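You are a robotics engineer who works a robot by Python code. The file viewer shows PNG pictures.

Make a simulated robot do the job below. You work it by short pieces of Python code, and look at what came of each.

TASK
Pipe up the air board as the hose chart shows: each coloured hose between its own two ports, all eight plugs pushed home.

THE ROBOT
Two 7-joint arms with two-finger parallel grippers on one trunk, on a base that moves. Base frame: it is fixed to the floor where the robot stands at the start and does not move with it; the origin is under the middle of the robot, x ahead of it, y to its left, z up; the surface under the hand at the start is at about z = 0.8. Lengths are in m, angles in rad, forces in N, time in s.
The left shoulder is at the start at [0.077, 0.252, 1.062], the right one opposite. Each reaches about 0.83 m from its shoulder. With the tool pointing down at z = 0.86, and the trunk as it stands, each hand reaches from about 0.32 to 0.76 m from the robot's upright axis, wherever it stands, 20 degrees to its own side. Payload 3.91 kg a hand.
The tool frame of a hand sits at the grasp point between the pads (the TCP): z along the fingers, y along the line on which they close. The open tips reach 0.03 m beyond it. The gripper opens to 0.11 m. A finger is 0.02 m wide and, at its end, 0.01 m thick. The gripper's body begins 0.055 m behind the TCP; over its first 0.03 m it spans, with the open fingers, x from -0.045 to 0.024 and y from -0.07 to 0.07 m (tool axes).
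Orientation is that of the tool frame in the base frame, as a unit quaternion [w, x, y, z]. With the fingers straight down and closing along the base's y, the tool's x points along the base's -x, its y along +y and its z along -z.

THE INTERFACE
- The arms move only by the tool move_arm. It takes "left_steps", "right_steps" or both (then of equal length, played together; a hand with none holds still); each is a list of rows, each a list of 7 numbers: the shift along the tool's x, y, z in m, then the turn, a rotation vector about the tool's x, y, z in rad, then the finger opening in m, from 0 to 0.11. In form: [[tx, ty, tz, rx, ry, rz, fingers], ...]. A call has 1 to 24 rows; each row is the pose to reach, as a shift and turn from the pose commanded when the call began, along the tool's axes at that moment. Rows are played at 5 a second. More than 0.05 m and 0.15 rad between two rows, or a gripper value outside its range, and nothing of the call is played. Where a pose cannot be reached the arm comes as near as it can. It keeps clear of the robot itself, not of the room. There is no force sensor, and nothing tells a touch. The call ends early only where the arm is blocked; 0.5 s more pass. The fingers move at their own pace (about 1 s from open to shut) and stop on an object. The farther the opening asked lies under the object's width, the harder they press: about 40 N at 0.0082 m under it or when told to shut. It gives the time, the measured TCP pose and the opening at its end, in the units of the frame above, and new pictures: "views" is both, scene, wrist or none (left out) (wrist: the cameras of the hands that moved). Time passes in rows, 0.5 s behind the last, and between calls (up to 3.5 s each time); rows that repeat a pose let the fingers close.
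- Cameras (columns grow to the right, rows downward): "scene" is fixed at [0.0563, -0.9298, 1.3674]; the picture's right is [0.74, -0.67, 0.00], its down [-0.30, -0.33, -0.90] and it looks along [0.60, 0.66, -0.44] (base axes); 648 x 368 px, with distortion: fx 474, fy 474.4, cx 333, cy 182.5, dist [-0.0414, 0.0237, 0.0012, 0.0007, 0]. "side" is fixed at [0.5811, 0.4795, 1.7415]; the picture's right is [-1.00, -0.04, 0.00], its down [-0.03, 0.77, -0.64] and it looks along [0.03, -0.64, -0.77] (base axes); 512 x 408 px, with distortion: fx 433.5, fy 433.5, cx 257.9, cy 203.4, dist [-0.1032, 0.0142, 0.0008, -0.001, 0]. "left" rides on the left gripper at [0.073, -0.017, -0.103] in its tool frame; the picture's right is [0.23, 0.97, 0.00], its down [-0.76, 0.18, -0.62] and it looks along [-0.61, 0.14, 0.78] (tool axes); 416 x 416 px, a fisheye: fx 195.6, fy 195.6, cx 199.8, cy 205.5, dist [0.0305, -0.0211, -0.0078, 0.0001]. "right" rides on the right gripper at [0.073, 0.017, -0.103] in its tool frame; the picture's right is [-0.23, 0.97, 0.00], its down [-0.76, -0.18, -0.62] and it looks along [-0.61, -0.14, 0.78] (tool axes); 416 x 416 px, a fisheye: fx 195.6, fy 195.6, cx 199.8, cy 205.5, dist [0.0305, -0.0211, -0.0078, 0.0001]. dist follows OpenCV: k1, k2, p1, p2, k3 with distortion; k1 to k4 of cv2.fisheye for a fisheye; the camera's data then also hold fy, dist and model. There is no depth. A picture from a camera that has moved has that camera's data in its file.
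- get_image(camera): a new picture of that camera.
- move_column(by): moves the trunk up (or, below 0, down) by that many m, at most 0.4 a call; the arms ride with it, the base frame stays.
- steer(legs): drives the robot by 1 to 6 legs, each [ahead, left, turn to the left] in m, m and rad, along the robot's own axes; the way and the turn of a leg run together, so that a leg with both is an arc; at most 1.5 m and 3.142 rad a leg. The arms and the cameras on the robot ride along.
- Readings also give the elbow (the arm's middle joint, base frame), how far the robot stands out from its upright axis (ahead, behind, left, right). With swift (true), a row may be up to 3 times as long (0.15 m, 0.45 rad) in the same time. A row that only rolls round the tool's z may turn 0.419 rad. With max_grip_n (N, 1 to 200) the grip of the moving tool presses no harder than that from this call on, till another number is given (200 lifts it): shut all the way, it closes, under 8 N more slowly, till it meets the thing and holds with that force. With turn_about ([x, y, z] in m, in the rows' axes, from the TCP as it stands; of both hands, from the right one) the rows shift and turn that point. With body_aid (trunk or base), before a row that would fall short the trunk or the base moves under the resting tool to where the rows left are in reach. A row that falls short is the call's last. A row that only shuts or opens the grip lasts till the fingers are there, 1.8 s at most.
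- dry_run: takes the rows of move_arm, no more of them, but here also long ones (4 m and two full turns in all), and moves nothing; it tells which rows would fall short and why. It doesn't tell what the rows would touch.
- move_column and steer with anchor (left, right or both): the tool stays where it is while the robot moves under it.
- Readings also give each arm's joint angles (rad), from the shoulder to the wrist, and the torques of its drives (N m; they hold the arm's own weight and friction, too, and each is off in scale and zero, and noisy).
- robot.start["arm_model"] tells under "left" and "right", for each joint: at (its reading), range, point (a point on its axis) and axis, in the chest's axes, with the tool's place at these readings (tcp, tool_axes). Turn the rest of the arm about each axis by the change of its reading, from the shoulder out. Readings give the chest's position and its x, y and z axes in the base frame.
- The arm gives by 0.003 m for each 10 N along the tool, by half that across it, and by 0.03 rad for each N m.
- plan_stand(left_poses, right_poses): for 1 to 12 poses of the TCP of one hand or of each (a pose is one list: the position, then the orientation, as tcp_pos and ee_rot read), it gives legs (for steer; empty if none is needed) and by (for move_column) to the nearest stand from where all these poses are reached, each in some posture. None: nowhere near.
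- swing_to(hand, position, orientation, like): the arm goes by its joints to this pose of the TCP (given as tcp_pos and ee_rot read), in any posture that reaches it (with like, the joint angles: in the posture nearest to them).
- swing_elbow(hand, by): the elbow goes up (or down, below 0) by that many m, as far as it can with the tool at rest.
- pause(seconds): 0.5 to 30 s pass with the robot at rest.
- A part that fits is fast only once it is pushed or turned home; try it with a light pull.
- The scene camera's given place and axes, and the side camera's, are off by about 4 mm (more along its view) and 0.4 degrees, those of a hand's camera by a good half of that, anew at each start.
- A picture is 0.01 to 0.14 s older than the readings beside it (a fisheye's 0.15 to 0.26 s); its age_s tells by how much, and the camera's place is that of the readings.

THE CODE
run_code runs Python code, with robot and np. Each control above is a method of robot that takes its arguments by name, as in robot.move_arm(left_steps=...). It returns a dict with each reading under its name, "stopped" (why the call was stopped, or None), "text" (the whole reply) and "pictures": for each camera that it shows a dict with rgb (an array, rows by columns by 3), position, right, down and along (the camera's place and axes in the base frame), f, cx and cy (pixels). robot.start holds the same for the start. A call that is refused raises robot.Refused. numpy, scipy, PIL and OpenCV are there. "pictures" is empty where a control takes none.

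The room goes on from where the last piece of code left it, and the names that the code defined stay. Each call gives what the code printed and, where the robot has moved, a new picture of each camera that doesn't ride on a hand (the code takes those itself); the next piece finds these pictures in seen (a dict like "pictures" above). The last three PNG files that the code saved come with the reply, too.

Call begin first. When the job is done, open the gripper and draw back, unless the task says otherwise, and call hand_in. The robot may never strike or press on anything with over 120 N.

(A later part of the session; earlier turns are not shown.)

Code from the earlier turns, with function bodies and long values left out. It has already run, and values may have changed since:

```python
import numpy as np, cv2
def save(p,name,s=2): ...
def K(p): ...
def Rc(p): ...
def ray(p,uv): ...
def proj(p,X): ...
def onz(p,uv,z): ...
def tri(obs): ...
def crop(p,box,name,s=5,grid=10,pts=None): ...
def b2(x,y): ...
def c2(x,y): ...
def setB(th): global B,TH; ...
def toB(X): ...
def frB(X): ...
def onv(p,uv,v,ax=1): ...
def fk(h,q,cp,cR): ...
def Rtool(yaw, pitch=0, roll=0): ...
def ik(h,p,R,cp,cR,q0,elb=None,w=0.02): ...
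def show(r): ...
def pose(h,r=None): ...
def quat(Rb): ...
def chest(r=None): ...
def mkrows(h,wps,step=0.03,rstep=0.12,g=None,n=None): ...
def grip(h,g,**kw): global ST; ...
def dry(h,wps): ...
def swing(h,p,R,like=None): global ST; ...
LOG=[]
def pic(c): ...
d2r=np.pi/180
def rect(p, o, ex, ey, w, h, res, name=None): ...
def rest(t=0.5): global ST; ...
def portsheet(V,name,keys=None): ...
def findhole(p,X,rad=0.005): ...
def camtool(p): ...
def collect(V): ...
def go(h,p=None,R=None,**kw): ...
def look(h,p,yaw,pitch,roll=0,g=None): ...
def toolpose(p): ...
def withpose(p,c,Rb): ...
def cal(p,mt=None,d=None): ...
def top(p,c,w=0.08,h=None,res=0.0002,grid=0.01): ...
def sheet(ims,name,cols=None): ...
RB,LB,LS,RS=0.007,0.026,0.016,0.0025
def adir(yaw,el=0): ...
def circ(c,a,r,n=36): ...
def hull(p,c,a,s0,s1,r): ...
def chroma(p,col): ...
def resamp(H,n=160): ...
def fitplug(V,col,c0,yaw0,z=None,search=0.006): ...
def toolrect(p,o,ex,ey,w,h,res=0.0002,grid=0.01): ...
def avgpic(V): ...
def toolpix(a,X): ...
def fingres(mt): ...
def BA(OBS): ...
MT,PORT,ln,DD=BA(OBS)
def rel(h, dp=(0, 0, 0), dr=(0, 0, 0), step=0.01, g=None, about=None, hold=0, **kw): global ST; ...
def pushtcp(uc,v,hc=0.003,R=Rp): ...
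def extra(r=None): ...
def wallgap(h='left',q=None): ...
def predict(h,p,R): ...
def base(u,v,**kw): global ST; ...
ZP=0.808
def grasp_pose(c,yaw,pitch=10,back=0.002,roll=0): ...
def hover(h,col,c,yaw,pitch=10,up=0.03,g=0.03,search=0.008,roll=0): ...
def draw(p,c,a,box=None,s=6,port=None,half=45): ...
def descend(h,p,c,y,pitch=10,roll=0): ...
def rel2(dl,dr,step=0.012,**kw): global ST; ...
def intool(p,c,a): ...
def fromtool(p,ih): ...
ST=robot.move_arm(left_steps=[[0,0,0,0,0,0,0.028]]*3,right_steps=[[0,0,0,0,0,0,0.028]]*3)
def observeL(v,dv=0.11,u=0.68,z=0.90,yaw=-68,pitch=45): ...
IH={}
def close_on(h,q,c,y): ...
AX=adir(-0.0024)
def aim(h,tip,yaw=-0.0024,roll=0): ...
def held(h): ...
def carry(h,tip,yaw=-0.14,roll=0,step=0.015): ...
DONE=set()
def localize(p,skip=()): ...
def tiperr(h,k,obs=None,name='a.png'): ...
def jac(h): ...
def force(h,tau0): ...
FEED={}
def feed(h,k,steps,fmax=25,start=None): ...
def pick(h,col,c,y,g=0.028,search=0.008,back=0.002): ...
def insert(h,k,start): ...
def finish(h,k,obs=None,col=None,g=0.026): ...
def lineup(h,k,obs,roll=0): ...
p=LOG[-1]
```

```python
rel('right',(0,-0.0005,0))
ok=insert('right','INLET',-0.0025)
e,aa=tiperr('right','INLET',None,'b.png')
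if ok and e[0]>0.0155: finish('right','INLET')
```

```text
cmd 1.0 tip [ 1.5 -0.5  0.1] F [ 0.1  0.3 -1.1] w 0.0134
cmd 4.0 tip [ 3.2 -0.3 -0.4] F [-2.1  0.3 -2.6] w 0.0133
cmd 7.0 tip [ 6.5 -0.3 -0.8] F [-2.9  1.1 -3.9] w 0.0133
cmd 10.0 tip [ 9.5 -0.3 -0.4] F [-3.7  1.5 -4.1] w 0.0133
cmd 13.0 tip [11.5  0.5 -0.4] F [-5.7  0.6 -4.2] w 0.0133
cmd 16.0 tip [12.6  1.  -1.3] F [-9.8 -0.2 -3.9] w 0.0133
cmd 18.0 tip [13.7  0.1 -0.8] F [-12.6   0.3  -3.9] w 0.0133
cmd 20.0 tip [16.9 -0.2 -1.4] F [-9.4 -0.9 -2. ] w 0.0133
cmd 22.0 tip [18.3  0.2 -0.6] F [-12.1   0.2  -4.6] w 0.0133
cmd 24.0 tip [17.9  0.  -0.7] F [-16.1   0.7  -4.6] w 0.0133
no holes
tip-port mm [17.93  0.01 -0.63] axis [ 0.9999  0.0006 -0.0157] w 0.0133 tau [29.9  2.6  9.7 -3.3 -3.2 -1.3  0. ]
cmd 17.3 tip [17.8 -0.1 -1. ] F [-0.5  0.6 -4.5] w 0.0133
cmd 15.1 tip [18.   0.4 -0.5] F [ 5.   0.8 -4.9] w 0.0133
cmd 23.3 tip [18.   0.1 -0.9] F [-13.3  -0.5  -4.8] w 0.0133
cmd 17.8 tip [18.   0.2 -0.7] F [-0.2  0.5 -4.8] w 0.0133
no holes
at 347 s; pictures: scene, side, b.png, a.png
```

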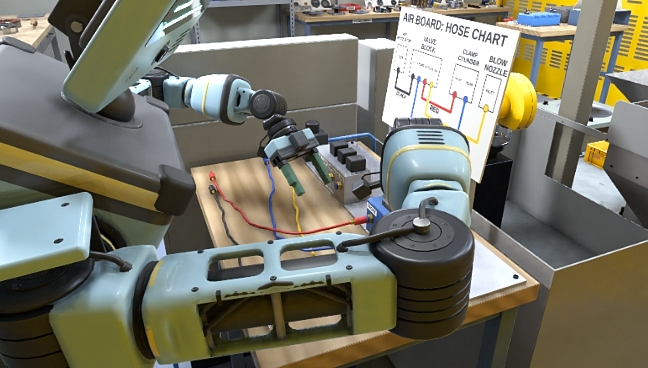

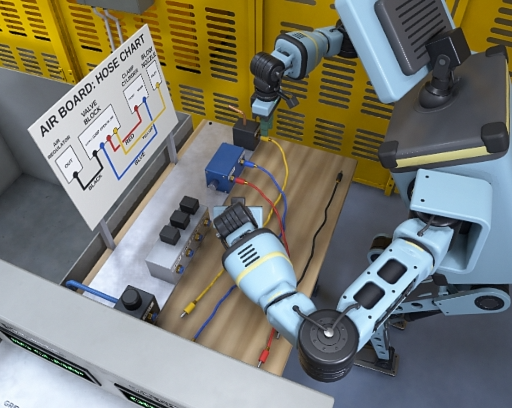

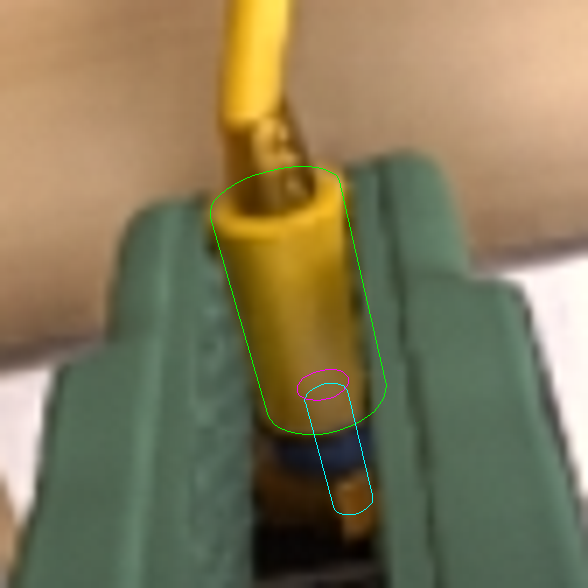

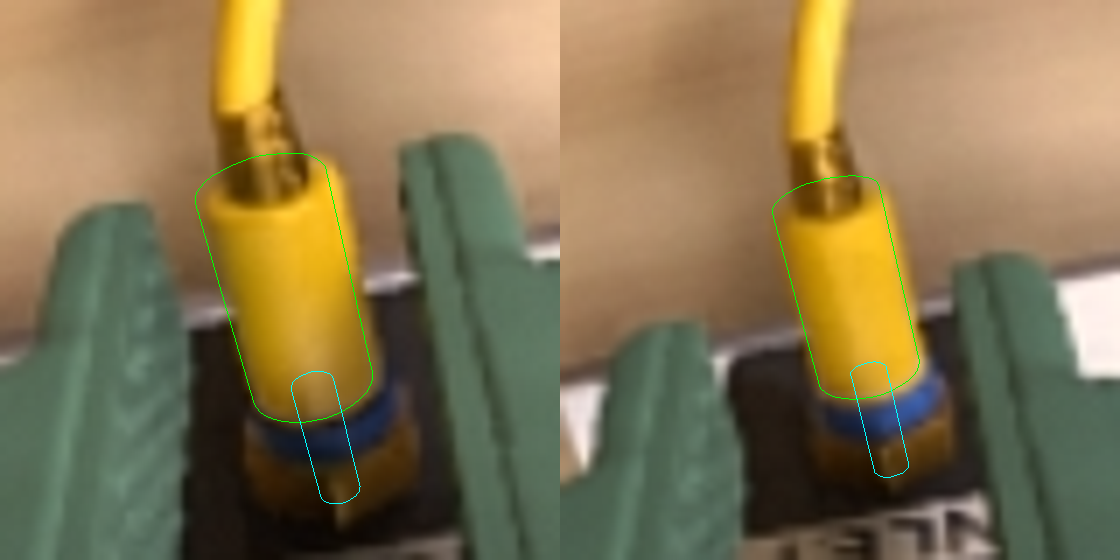

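```python
go('right',(0.66,-0.30,1.0),Rtool(0,5*d2r))
go('left',(0.66,0.08,0.99),Rtool(-20*d2r,10*d2r),g=0.11); print(wallgap())
go('left',(0.62,0.10,1.02),Rtool(0,0)); rest(); print(wallgap())
def overview(V,name):
    sheet([top(p,(0.64,0.03,0.808),0.84,0.40,0.0007,0.05) for p in V],name,1)
o1=cal(pic('left')); o2=pic('side')
overview([o1,o2],'a.png')
```

```text
(np.float64(0.056), np.float64(0.273), array([0.436, 0.322, 1.11 ]))
(np.float64(0.053), np.float64(0.265), array([0.429, 0.325, 1.122]))
at 353 s; pictures: scene, side, a.png
```

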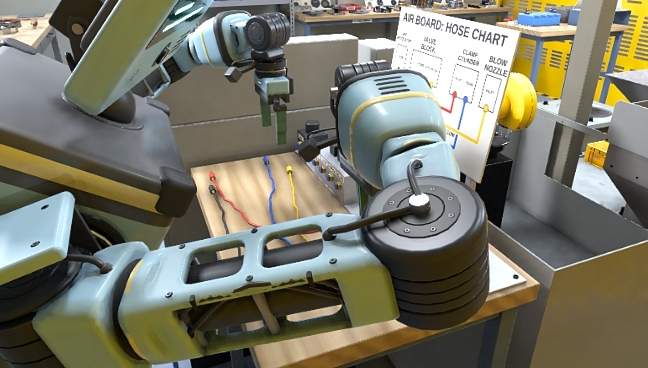

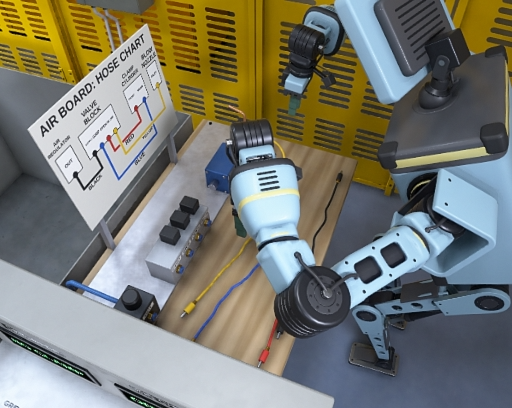

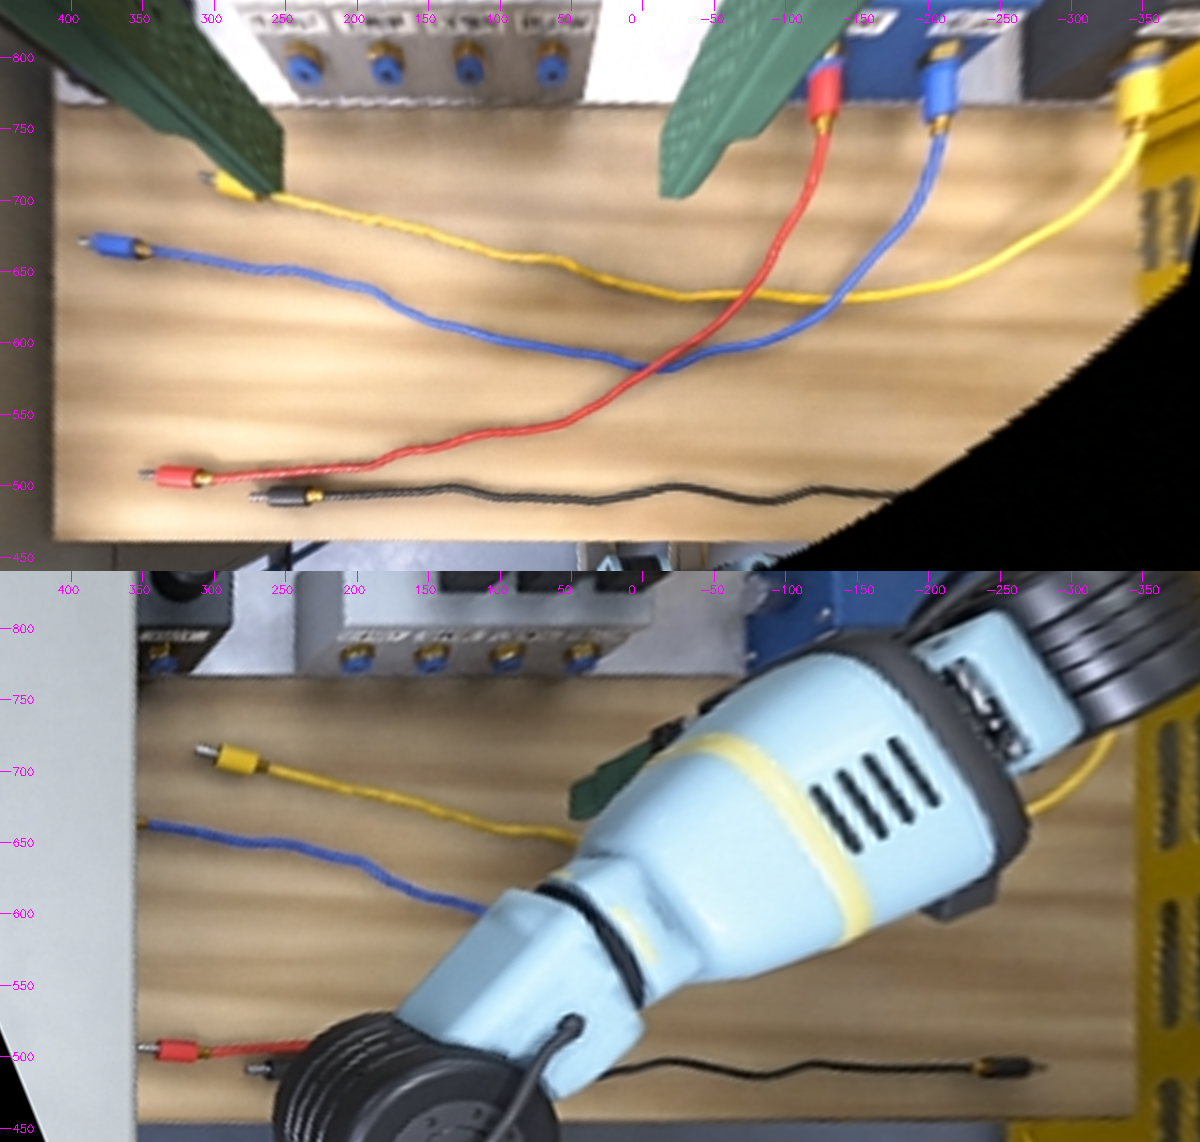

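```python
go('right',(0.62,-0.42,1.0),Rtool(0,10*d2r))
base(0.15,-0.26)
c0,y0=(0.709,0.28,ZP),77*d2r
predict('left',*grasp_pose(c0,y0,0))
go('left',(0.66,0.2,0.93),Rtool(50*d2r),g=0.028); print(wallgap())
g2=pick('left','yellow',c0,y0); show(ST); print(wallgap())
```

```text
pred left 0.0 [ 2.15  1.1  -1.75  1.2   1.64 -1.43  1.43] (np.float64(0.1), np.float64(0.096), array([0.403, 0.274, 1.062]))
(np.float64(0.087), np.float64(0.153), array([0.368, 0.291, 1.09 ]))
left yellow [0.708  0.2817 0.808 ] 75.9 40.8 (np.float64(0.101), np.float64(0.097), array([0.399, 0.277, 1.072]))
px [180.7  181.5  182.37 182.46] [197.18 182.33] up 0.0008676097638823655 tp [0.7079 0.2815 0.8309] s 35.18281661515546
(array([-0.0025,  0.0002,  0.0225]), array([-1.    ,  0.0031, -0.0051]))
width 0.0136 (array([-0.0025,  0.    ,  0.0225]), array([-1.    ,  0.    , -0.0051]))
t 368.8 stopped None
left tcp [0.7085 0.2822 0.8508] yaw,roll,pitch [75.5  0.3 -0.4] grip 0.0135 elb [0.403 0.277 1.067] q [ 2.22  1.11 -1.75  1.19  1.65 -1.48  1.39]
right tcp [ 0.59   -0.4718  0.9995] yaw,roll,pitch [ 0.3 -0.1  9.9] grip 0.026 elb [ 0.451 -0.753  1.119] q [ 2.38  0.9  -1.42  2.16 -1.42  1.72 -1.87]
base [ 0.152 -0.261] 0.001 chest [ 0.2108 -0.2613  1.0689]
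(np.float64(0.094), np.float64(0.09), array([0.401, 0.276, 1.067]))
at 369 s; pictures: scene, side, a.png
```

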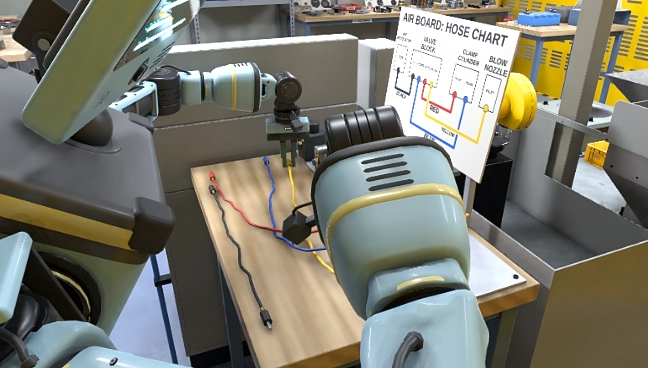

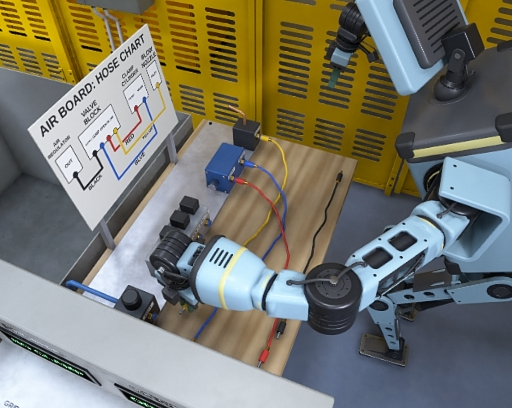

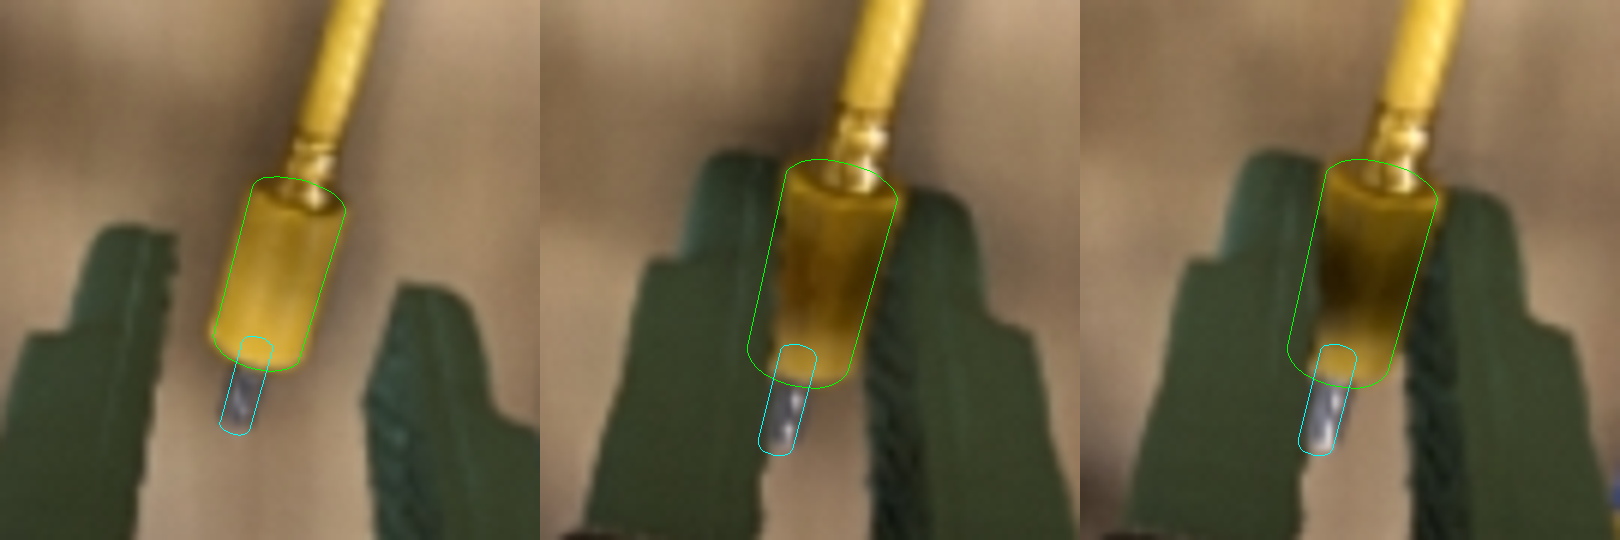

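```python
IH['left'][0][1]=0.0005
rel('left',(-0.01,-0.005,0.04),step=0.008); held('left')
carry('left',(0.69,0.23,0.885),45)
carry('left',(0.70,0.14,0.88),15)
carry('left',PORT['BLOW']-[0.035,0.0,-0.012])
est=lineup('left','BLOW',None); show(ST)
p=LOG[-1]; save(p,'b.png',2)
```

```text
(np.float64(0.088), np.float64(0.145), array([0.372, 0.29 , 1.082]))
(np.float64(0.102), np.float64(0.222), array([0.398, 0.276, 1.08 ]))
(np.float64(0.129), np.float64(0.299), array([0.438, 0.249, 1.076]))
(np.float64(0.142), np.float64(0.298), array([0.453, 0.236, 1.072]))
left loc ['SUPPLY', 'GRIP'] [ 0.42 -0.36  0.02] [-0.02  0.05 -0.03 -0.02]
tip-port mm [-14.96  -0.67   0.22] axis [ 1.     -0.0039 -0.004 ] w 0.0136 tau [14.6  0.2 11.1 -0.  -0.   0.   0.1]
left loc ['SUPPLY', 'GRIP'] [-0.14  0.1   0.15] [ 0.06  0.09 -0.03 -0.08]
tip-port mm [-8.18  0.28 -0.33] axis [ 1.     -0.0037  0.0011] w 0.0136 tau [15.   0.4 11.  -0.5  0.  -0.1  0.1]
left loc ['SUPPLY', 'GRIP'] [-0.48  0.19 -0.17] [ 0.02  0.04  0.01 -0.08]
tip-port mm [-4.43 -0.35 -0.31] axis [ 1.     -0.0028  0.0009] w 0.0135 tau [15.3 -0.1 11.2 -0.1  0.  -0.1  0. ]
left loc ['SUPPLY', 'GRIP'] [-0.22 -0.59 -0.53] [ 0.06  0.09 -0.1  -0.14]
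tip-port mm [-2.32 -0.37  0.78] axis [ 1.     -0.0029  0.001 ] w 0.0135 tau [15.1  0.7 11.2 -0.4 -0.1 -0.1  0. ]
est [-2.46 -0.09  0.2 ]
t 380.6 stopped None
left tcp [0.7203 0.0661 0.8741] yaw,roll,pitch [-0.2  0.1 -0.2] grip 0.0135 elb [0.46  0.23  1.077] q [ 2.17  0.88 -1.65  1.54  1.6  -1.53  0.65]
right tcp [ 0.5908 -0.4713  1.0001] yaw,roll,pitch [ 0.3 -0.1  9.9] grip 0.026 elb [ 0.451 -0.755  1.125] q [ 2.36  0.9  -1.44  2.17 -1.44  1.7  -1.87]
base [ 0.152 -0.261] 0.001 chest [ 0.2092 -0.263   1.0775]
at 381 s; pictures: scene, side, a.png, b.png
```

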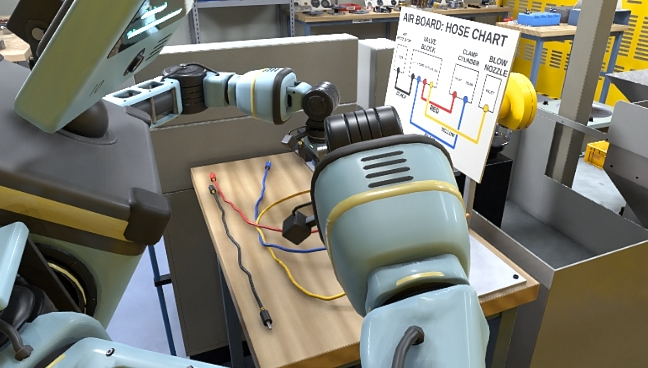

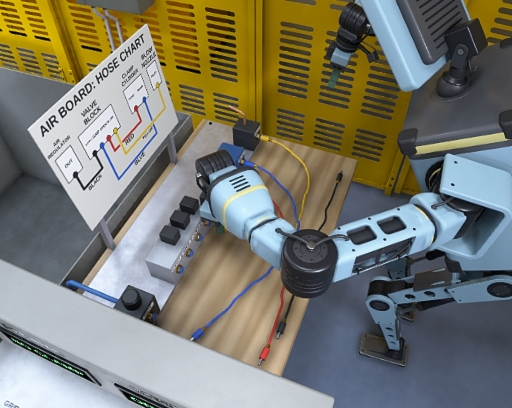

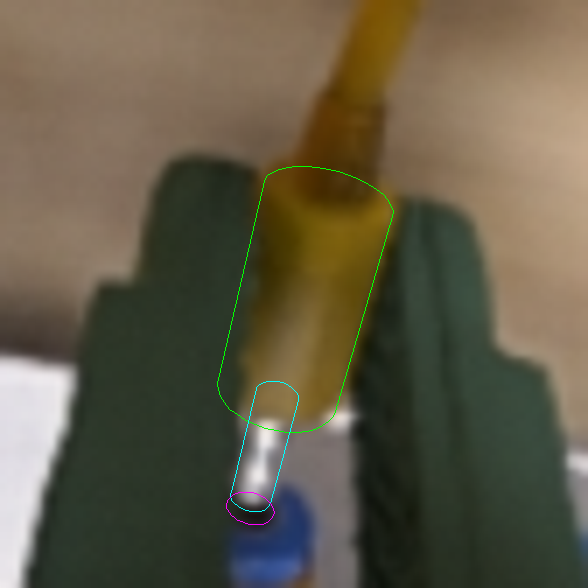

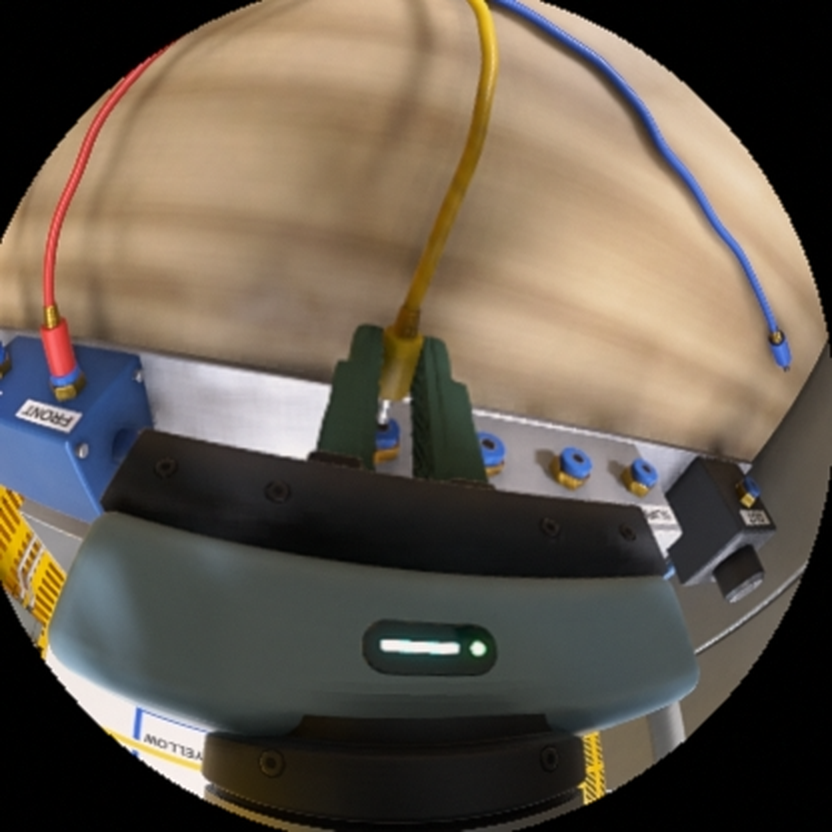

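```python
rel('left',(0,0.0004,-0.0003))
ok=insert('left','BLOW',-0.0025)
e,aa=tiperr('left','BLOW',None,'b.png')
if ok and e[0]>0.0155: finish('left','BLOW')
```

```text
cmd 1.0 tip [ 1.   0.3 -1. ] F [ 0.5 -0.5 -1.1] w 0.0135
cmd 4.0 tip [ 4.  -0.1 -0.5] F [-0.3 -0.  -1.6] w 0.0135
cmd 7.0 tip [ 6.1  0.4 -0.6] F [-1.5  0.9 -2.1] w 0.0135
cmd 10.0 tip [ 9.7  0.5 -0.7] F [-2.   0.5 -1.1] w 0.0135
cmd 13.0 tip [10.5  1.4 -0.3] F [-2.9  0.5 -1.2] w 0.0135
cmd 16.0 tip [13.9  0.8 -0.7] F [-6.8  0.8 -0.7] w 0.0135
cmd 18.0 tip [13.4  0.7 -1.6] F [-9.5  1.1 -1. ] w 0.0135
cmd 20.0 tip [16.   0.6 -0.6] F [-7.8  1.1 -1.7] w 0.0135
cmd 22.0 tip [17.9  0.6 -0.3] F [-8.5  0.3 -0.5] w 0.0135
cmd 24.0 tip [17.9  0.7 -0.3] F [-11.6   0.6  -0.8] w 0.0135
cmd 26.0 tip [17.6  0.1 -0.4] F [-16.8   1.6  -1.5] w 0.0135
left loc ['GRIP', 'OPEN'] [ 0.47 -0.15  0.1 ] [-0.06  0.1   0.03 -0.06]
tip-port mm [18.07 -0.06 -0.25] axis [ 0.9999 -0.0035 -0.0155] w 0.0135 tau [18.7 -2.8 14.7 -4.  -1.7  3.1  0. ]
cmd 18.9 tip [17.9  0.9 -0.2] F [-1.9  0.5 -1.9] w 0.0135
cmd 16.7 tip [18.1  0.4 -0. ] F [ 2.8  0.1 -1.3] w 0.0135
cmd 24.9 tip [17.8  0.5 -0.5] F [-13.8   0.7  -1. ] w 0.0135
cmd 19.4 tip [18.   0.1 -0.4] F [-3.4  1.  -0.9] w 0.0135
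left loc ['GRIP', 'OPEN'] [ 0.35 -0.08  0.19] [-0.01  0.09 -0.01 -0.05]
at 403 s; pictures: scene, side, b.png, a.png
```

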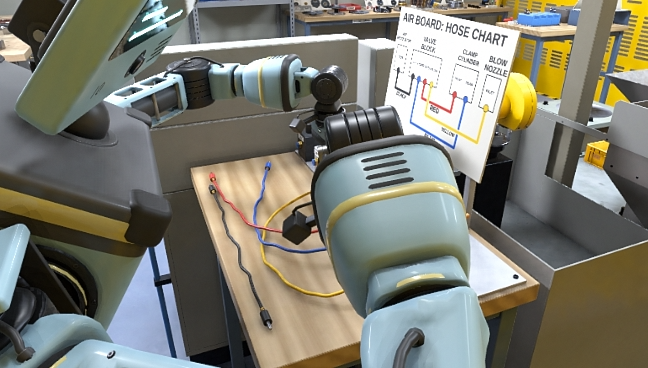

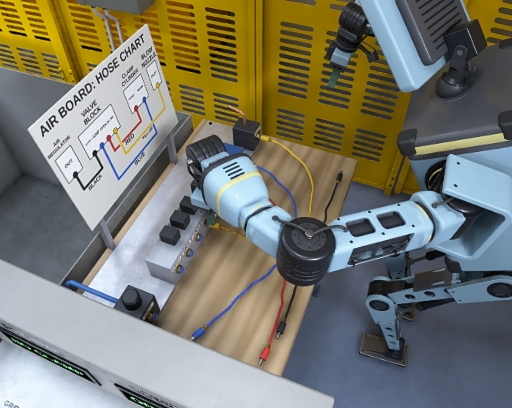

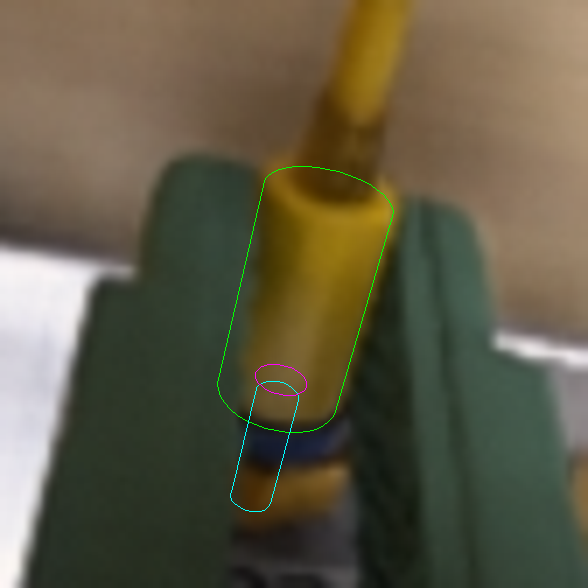

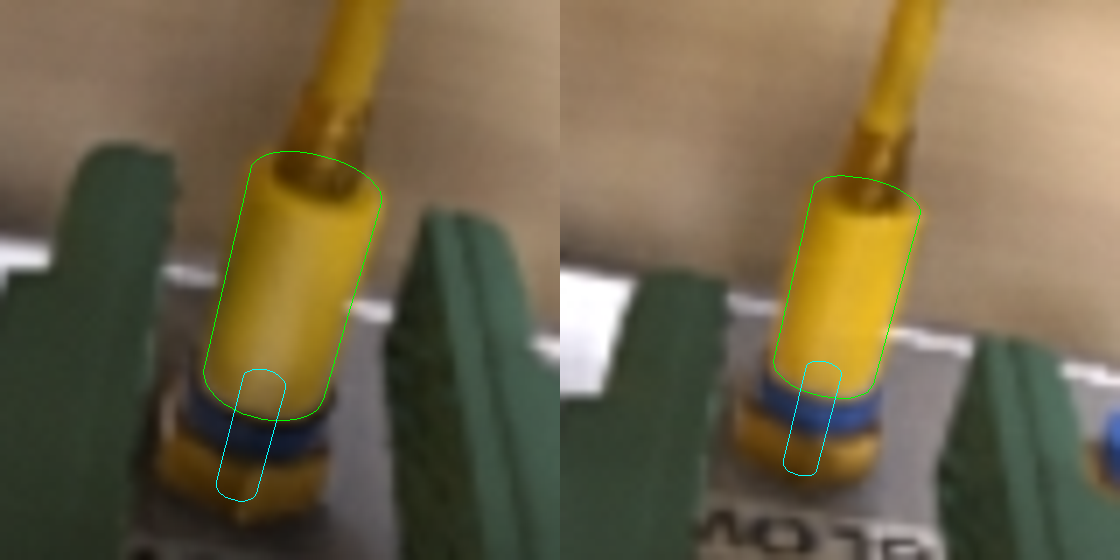

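```python
rel('left',(-0.02,0,0.05),step=0.02)
go('left',(0.66,0.05,1.0),Rtool(0,0),g=0.11); rest(); o1=cal(pic('left'))
base(0.06,-0.28)
go('left',(0.53,0.2,0.95),Rtool(60*d2r),g=0.028); print(wallgap()); o2=pic('side')
overview([o1,o2],'b.png')
c0,y0=(0.506,0.326,ZP),87*d2r
predict('left',*grasp_pose(c0,y0,0))
```

```text
(np.float64(0.117), np.float64(0.159), array([0.238, 0.289, 1.089]))
pred left 0.0 [ 2.09  1.45 -1.69  1.47  1.58 -1.42  1.54] (np.float64(0.054), np.float64(0.062), array([0.202, 0.299, 1.067]))
at 409 s; pictures: scene, side, b.png
```

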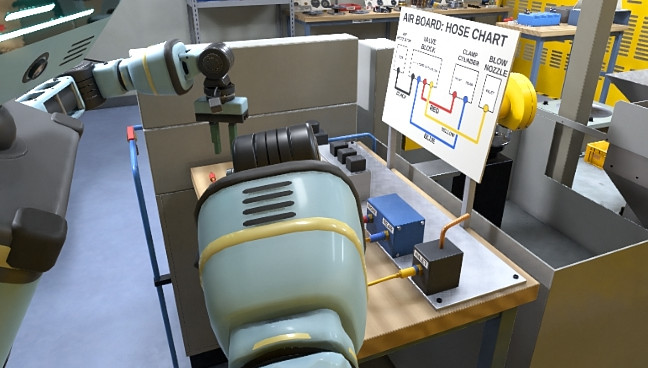

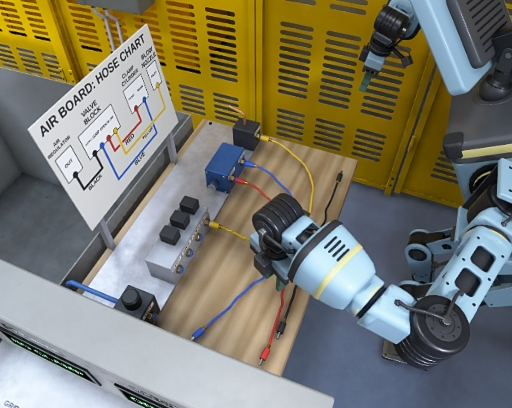

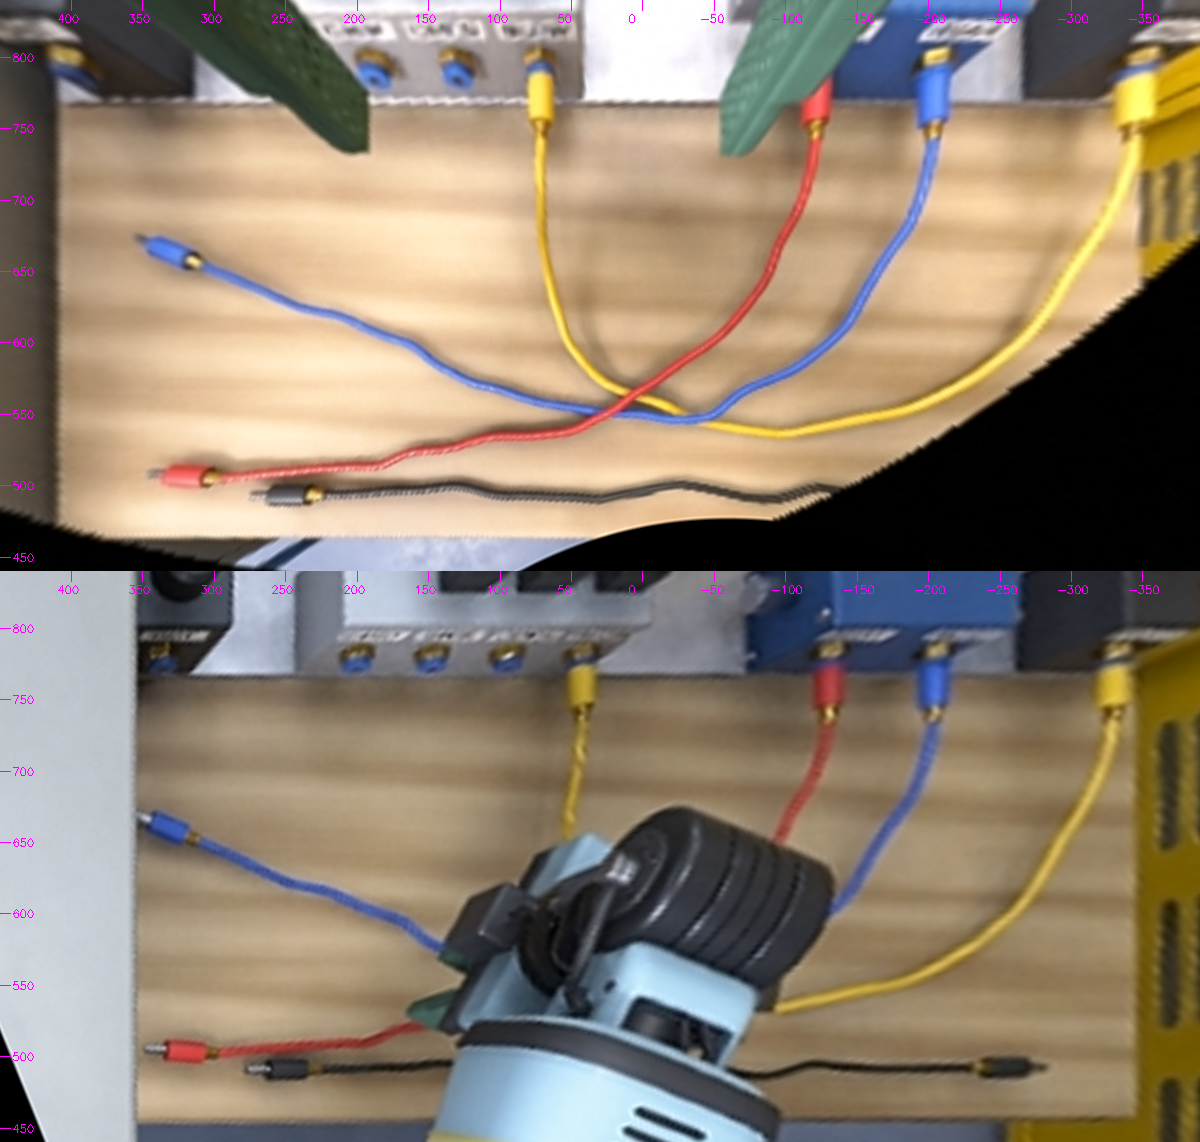

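```python
g2=pick('left','red',(0.506,0.32,ZP),88*d2r); show(ST); print(wallgap())
```

```text
left red [0.5038 0.3182 0.808 ] 86.5 61.2 (np.float64(0.06), np.float64(0.069), array([0.199, 0.3  , 1.069]))
px [179.87 180.39 181.29 182.01 182.33 182.35] [197.64 182.33] up 0.00149404126493102 tp [0.5045 0.3148 0.8302] s 48.409164873073145
(array([-0.0024,  0.0006,  0.0225]), array([-1.    , -0.0053,  0.0019]))
width 0.0135 (array([-0.0024,  0.    ,  0.0225]), array([-1.    ,  0.    ,  0.0019]))
t 422.9 stopped None
left tcp [0.5034 0.3158 0.8498] yaw,roll,pitch [87.  -0.1 -0.2] grip 0.0135 elb [0.2   0.299 1.07 ] q [ 2.05  1.47 -1.59  1.51  1.57 -1.48  1.56]
right tcp [ 0.4982 -0.4897  0.9992] yaw,roll,pitch [ 0.3 -0.1  9.9] grip 0.026 elb [ 0.36  -0.774  1.127] q [ 2.34  0.9  -1.44  2.17 -1.46  1.69 -1.87]
base [ 0.062 -0.281] 0.001 chest [ 0.1175 -0.28    1.083 ]
(np.float64(0.06), np.float64(0.069), array([0.197, 0.3  , 1.067]))
at 423 s; pictures: scene, side, a.png
```

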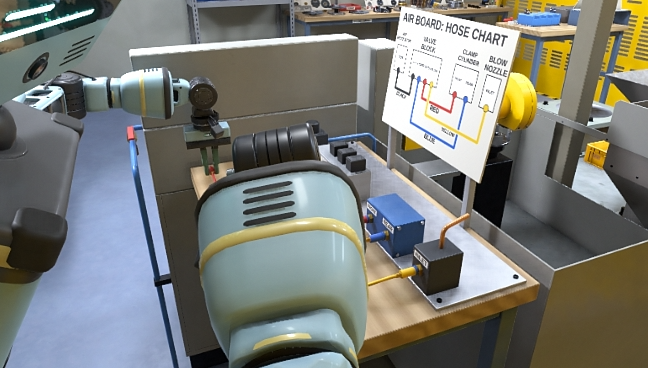

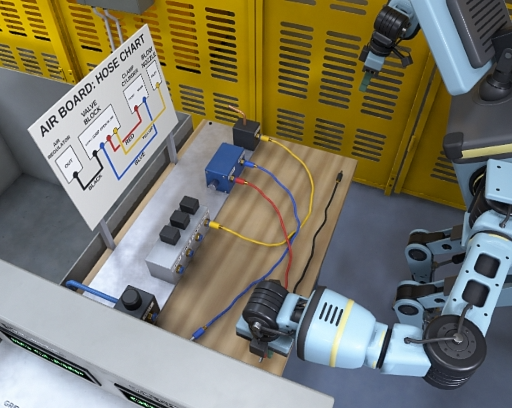

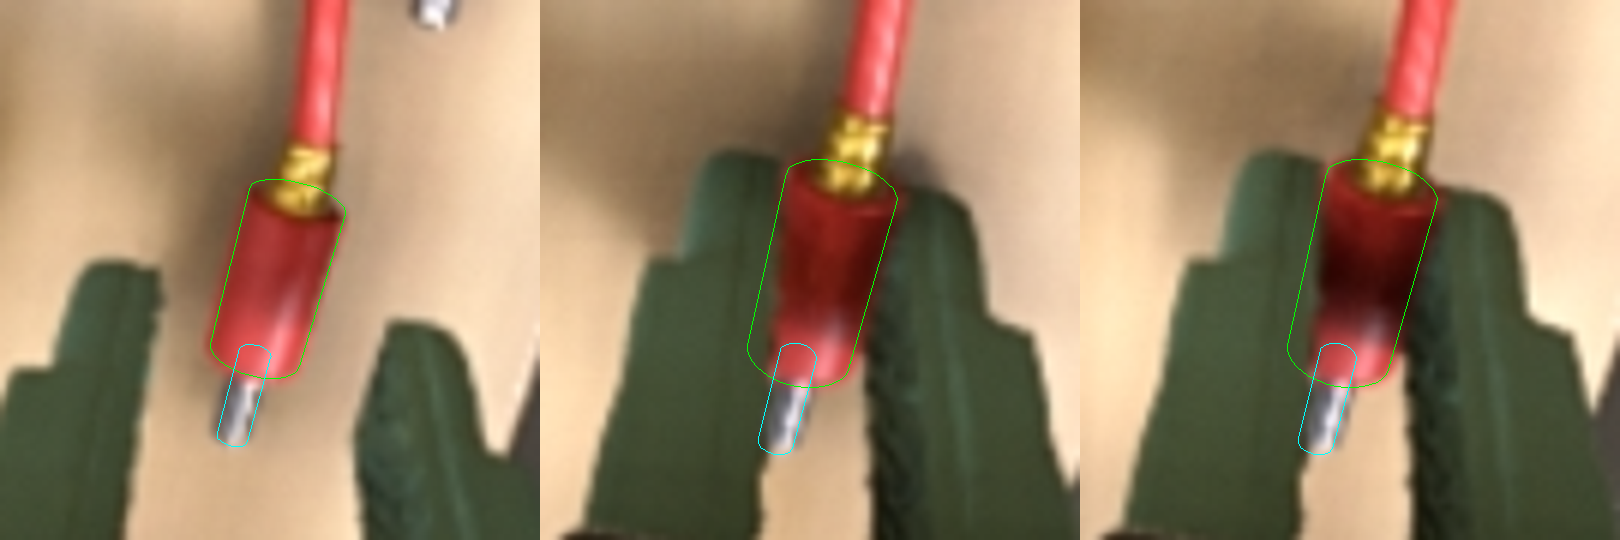

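```python
IH['left'][0][1]=0.0006
rel('left',(0.008,-0.008,0.04),step=0.008); held('left')
carry('left',(0.58,0.27,0.89),55)
base(0.15,-0.28); held('left'); print(pose('left')[0],wallgap())
carry('left',(0.70,0.18,0.885),20)
carry('left',PORT['OPEN']-[0.035,0.0,-0.012])
est=lineup('left','OPEN',None); show(ST)
p=LOG[-1]; save(p,'b.png',2)
```

```text
(np.float64(0.108), np.float64(0.113), array([0.257, 0.282, 1.08 ]))
[0.651  0.2454 0.9134] (np.float64(0.095), np.float64(0.111), array([0.346, 0.283, 1.08 ]))
(np.float64(0.111), np.float64(0.185), array([0.38 , 0.267, 1.075]))
(np.float64(0.129), np.float64(0.248), array([0.409, 0.249, 1.068]))
(np.float64(0.141), np.float64(0.249), array([0.425, 0.237, 1.063]))
left loc ['SUPPLY'] [ 0.33 -0.02  0.29] [-0.01  0.04]
tip-port mm [-12.2   -1.39   0.27] axis [ 1.     -0.0001  0.0053] w 0.0136 tau [14.1  2.5 11.4  0.1 -0.  -0.1  0. ]
left loc ['SUPPLY'] [-0.02 -0.3  -0.29] [-0.03 -0.02]
tip-port mm [-8.67  0.77 -0.16] axis [ 1.     -0.0047  0.    ] w 0.0136 tau [13.9  2.8 11.2  0.6 -0.  -0.1  0. ]
left loc ['SUPPLY'] [0.17 0.44 0.55] [0.04 0.05]
tip-port mm [-5.   -0.15  0.27] axis [ 1.     -0.0056  0.0001] w 0.0135 tau [14.5  2.6 11.  -0.3 -0.  -0.   0.1]
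left loc ['SUPPLY'] [0.36 0.07 0.37] [0.   0.05]
tip-port mm [-2.84 -0.16  0.27] axis [ 1.     -0.0052  0.0012] w 0.0135 tau [14.7  2.4 11.   0.5 -0.  -0.   0. ]
est [-2.58 -0.04  0.07]
t 436.1 stopped None
left tcp [0.7198 0.1165 0.8733] yaw,roll,pitch [-0.4 -0.1  0.1] grip 0.0135 elb [0.434 0.231 1.061] q [ 2.01  0.97 -1.47  1.45  1.51 -1.57  0.47]
right tcp [ 0.5873 -0.4874  0.9985] yaw,roll,pitch [ 0.3 -0.1  9.9] grip 0.026 elb [ 0.447 -0.775  1.132] q [ 2.32  0.9  -1.45  2.18 -1.48  1.68 -1.87]
base [ 0.148 -0.28 ] 0.003 chest [ 0.204  -0.2788  1.092 ]
at 436 s; pictures: scene, side, a.png, b.png
```

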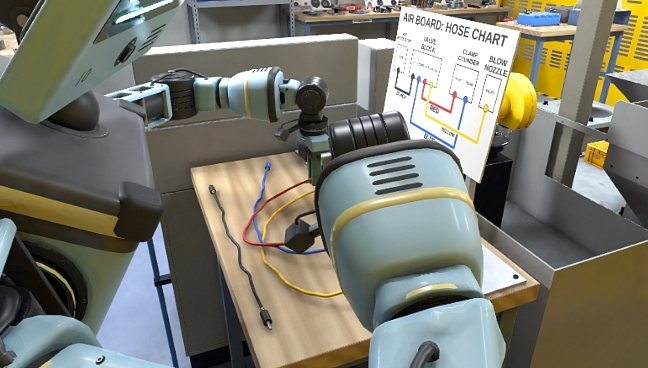

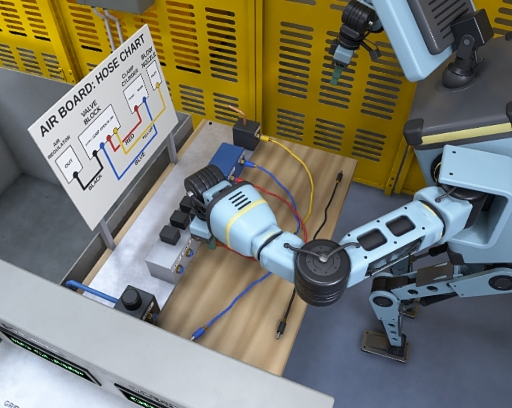

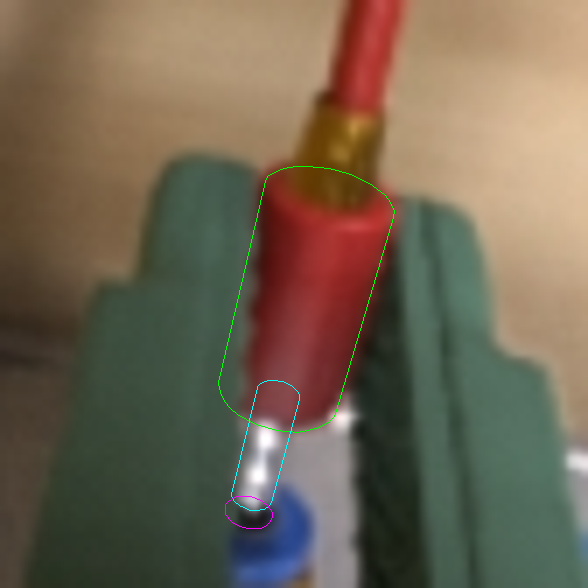

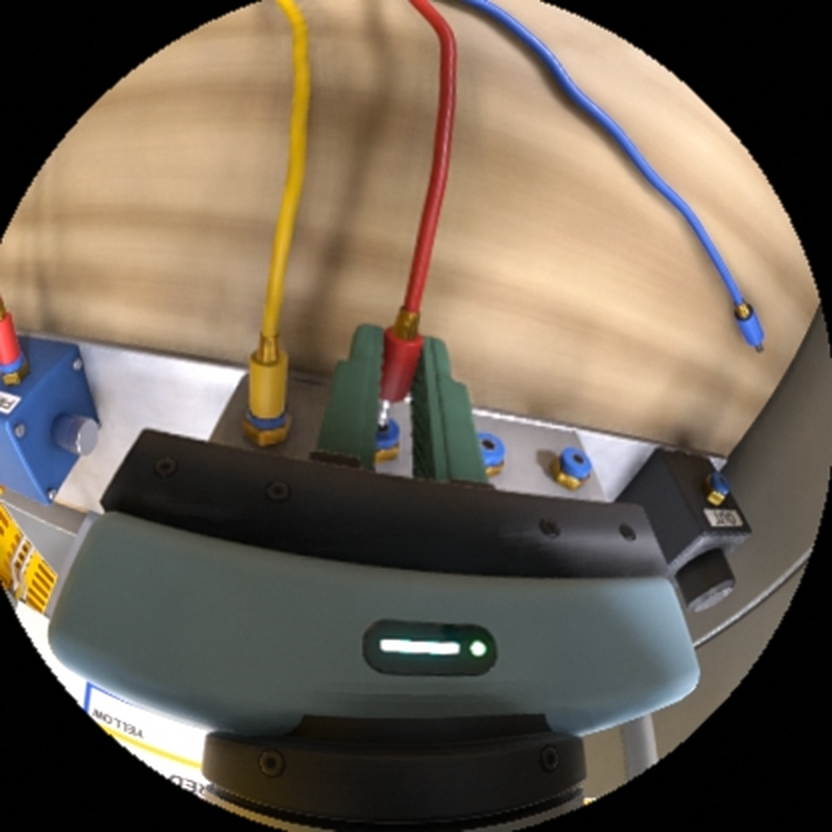

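```python
rel('left',(0,0.0003,0))
ok=insert('left','OPEN',-0.0026)
e,aa=tiperr('left','OPEN',None,'b.png')
if ok and e[0]>0.0155:
    feed('left','OPEN',[0.001],fmax=30)
    def finish(h,k,obs=None,g=0.026):
        F=force(h,FEED['tau0']); n=F[0]/2150
        feed(h,k,[n,-0.0022],fmax=30)
        feed(h,k,[0.0022+0.0065,-0.0055],fmax=30)
        grip(h,g); rest(); pa=cal(pic(h))
        rel(h,(-0.003,0,0.035)); rest(); DONE.add(k)
        pb=localize(pic(h)); ch=PORT[k]-AX*(LB/2-0.0007)
        sheet([draw(pa,ch,AX,s=7,half=40),draw(pb,ch,AX,s=7,half=40)],'a.png')
    finish('left','OPEN')
```

```text
cmd 1.0 tip [1.  0.8 1.7] F [ 0.4 -0.1 -1.1] w 0.0135
cmd 4.0 tip [ 2.3  0.8 -0.7] F [-2.7  0.  -0.8] w 0.0135
cmd 7.0 tip [ 5.   0.6 -1.8] F [-2.9  0.3 -4.2] w 0.0135
cmd 10.0 tip [ 9.   0.3 -2. ] F [-3.   0.7 -2.7] w 0.0135
cmd 13.0 tip [11.6  1.2  0.1] F [-4.9 -0.1 -3.8] w 0.0135
cmd 16.0 tip [12.   1.  -0.8] F [-9.  -0.1 -2.9] w 0.0135
cmd 18.0 tip [13.1  0.5 -0.7] F [-10.7   0.4  -2.3] w 0.0135
cmd 20.0 tip [16.5  0.4 -2.2] F [-8.7 -0.1 -3.3] w 0.0135
cmd 22.0 tip [17.2  0.1 -0.3] F [-11.4   0.6  -3.1] w 0.0135
cmd 24.0 tip [17.6  0.  -0.6] F [-15.6  -0.4  -3.6] w 0.0135
cmd 26.0 tip [17.2  0.5 -0.8] F [-20.    1.2  -0.8] w 0.0135
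left loc ['SUPPLY', 'GRIP'] [ 0.29 -0.19  0.16] [-0.    0.1  -0.02 -0.07]
tip-port mm [17.48  0.36 -0.62] axis [ 0.9998 -0.0042 -0.0216] w 0.0135 tau [19.3 -2.9 15.  -2.4 -1.6  3.7 -0. ]
cmd 27.0 tip [17.1  0.1 -0.5] F [-22.7  -0.2  -3. ] w 0.0135
cmd 16.4 tip [16.6  0.2 -0.1] F [ 0.6  1.7 -3.3] w 0.0135
cmd 14.2 tip [16.4 -0.3 -0.4] F [ 5.4  0.3 -4. ] w 0.0135
cmd 22.9 tip [17.  -0.2 -0.5] F [-12.9   1.3  -1.4] w 0.0135
cmd 17.4 tip [16.5 -0.6 -0.4] F [ 0.2 -0.1 -3.2] w 0.0135
left loc ['SUPPLY', 'GRIP'] [ 0.6  -0.15  0.1 ] [-0.08  0.02  0.04  0.03]
at 459 s; pictures: scene, side, b.png, a.png
```

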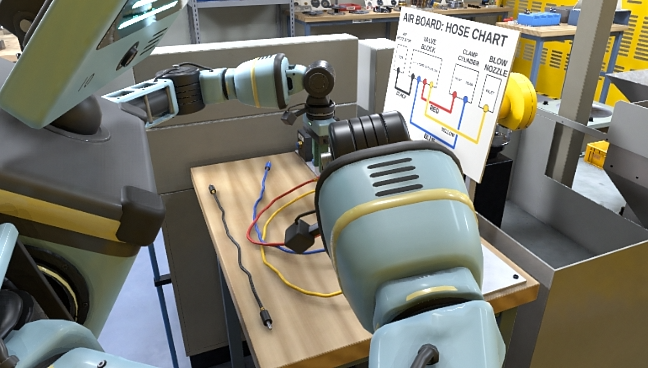

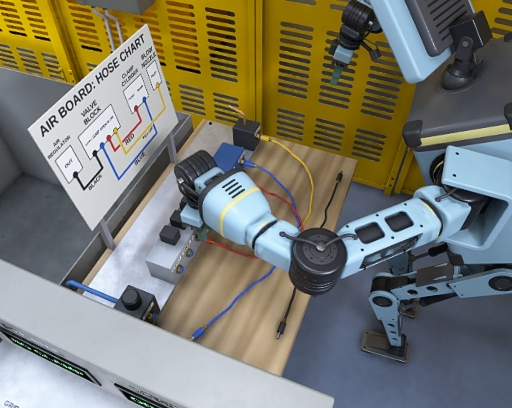

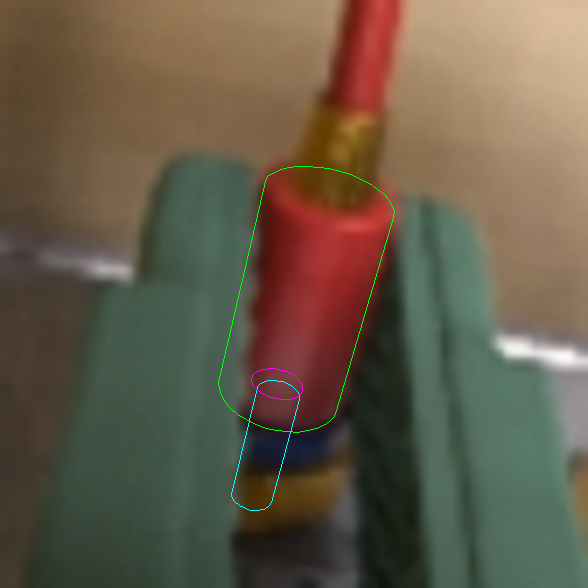

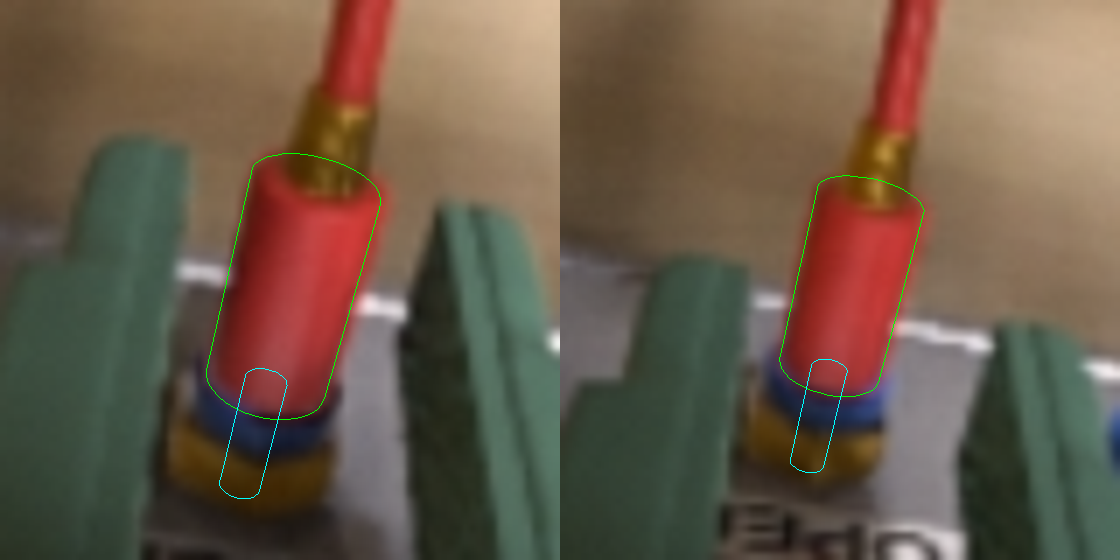

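```python
c0,y0=(0.661,0.33,ZP),67*d2r
predict('left',*grasp_pose(c0,y0,0))
rel('left',(-0.02,0,0.02),step=0.02)
go('left',(0.67,0.26,0.92),Rtool(45*d2r),g=0.028); print(wallgap())
g2=pick('left','blue',c0,y0); show(ST); print(wallgap())
```

```text
pred left 0.0 [ 1.96  1.24 -1.52  1.17  1.56 -1.45  1.1 ] (np.float64(0.05), np.float64(0.037), array([0.358, 0.278, 1.056]))
(np.float64(0.101), np.float64(0.09), array([0.362, 0.277, 1.081]))
left blue [0.6606 0.3293 0.808 ] 66.7 44.5 (np.float64(0.052), np.float64(0.038), array([0.356, 0.279, 1.064]))
px [180.74 181.52 182.29 182.41] [196.9 182.3] up 0.0008224074361513156 tp [0.6606 0.3282 0.8305] s 28.86131599033025
(array([-0.0025,  0.    ,  0.0225]), array([-0.9999, -0.0136, -0.0017]))
width 0.0136 (array([-0.0025,  0.    ,  0.0225]), array([-1.    ,  0.    , -0.0017]))
t 473.2 stopped None
left tcp [0.6585 0.3276 0.8506] yaw,roll,pitch [66.6  0.2 -0.1] grip 0.0136 elb [0.354 0.278 1.06 ] q [ 1.97  1.24 -1.48  1.18  1.55 -1.51  1.1 ]
right tcp [ 0.5878 -0.4894  0.9994] yaw,roll,pitch [ 0.4  0.1 10.1] grip 0.026 elb [ 0.447 -0.774  1.13 ] q [ 2.33  0.9  -1.44  2.17 -1.47  1.68 -1.87]
base [ 0.148 -0.28 ] 0.003 chest [ 0.2056 -0.2799  1.0876]
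(np.float64(0.051), np.float64(0.037), array([0.356, 0.278, 1.06 ]))
at 473 s; pictures: scene, side, a.png
```

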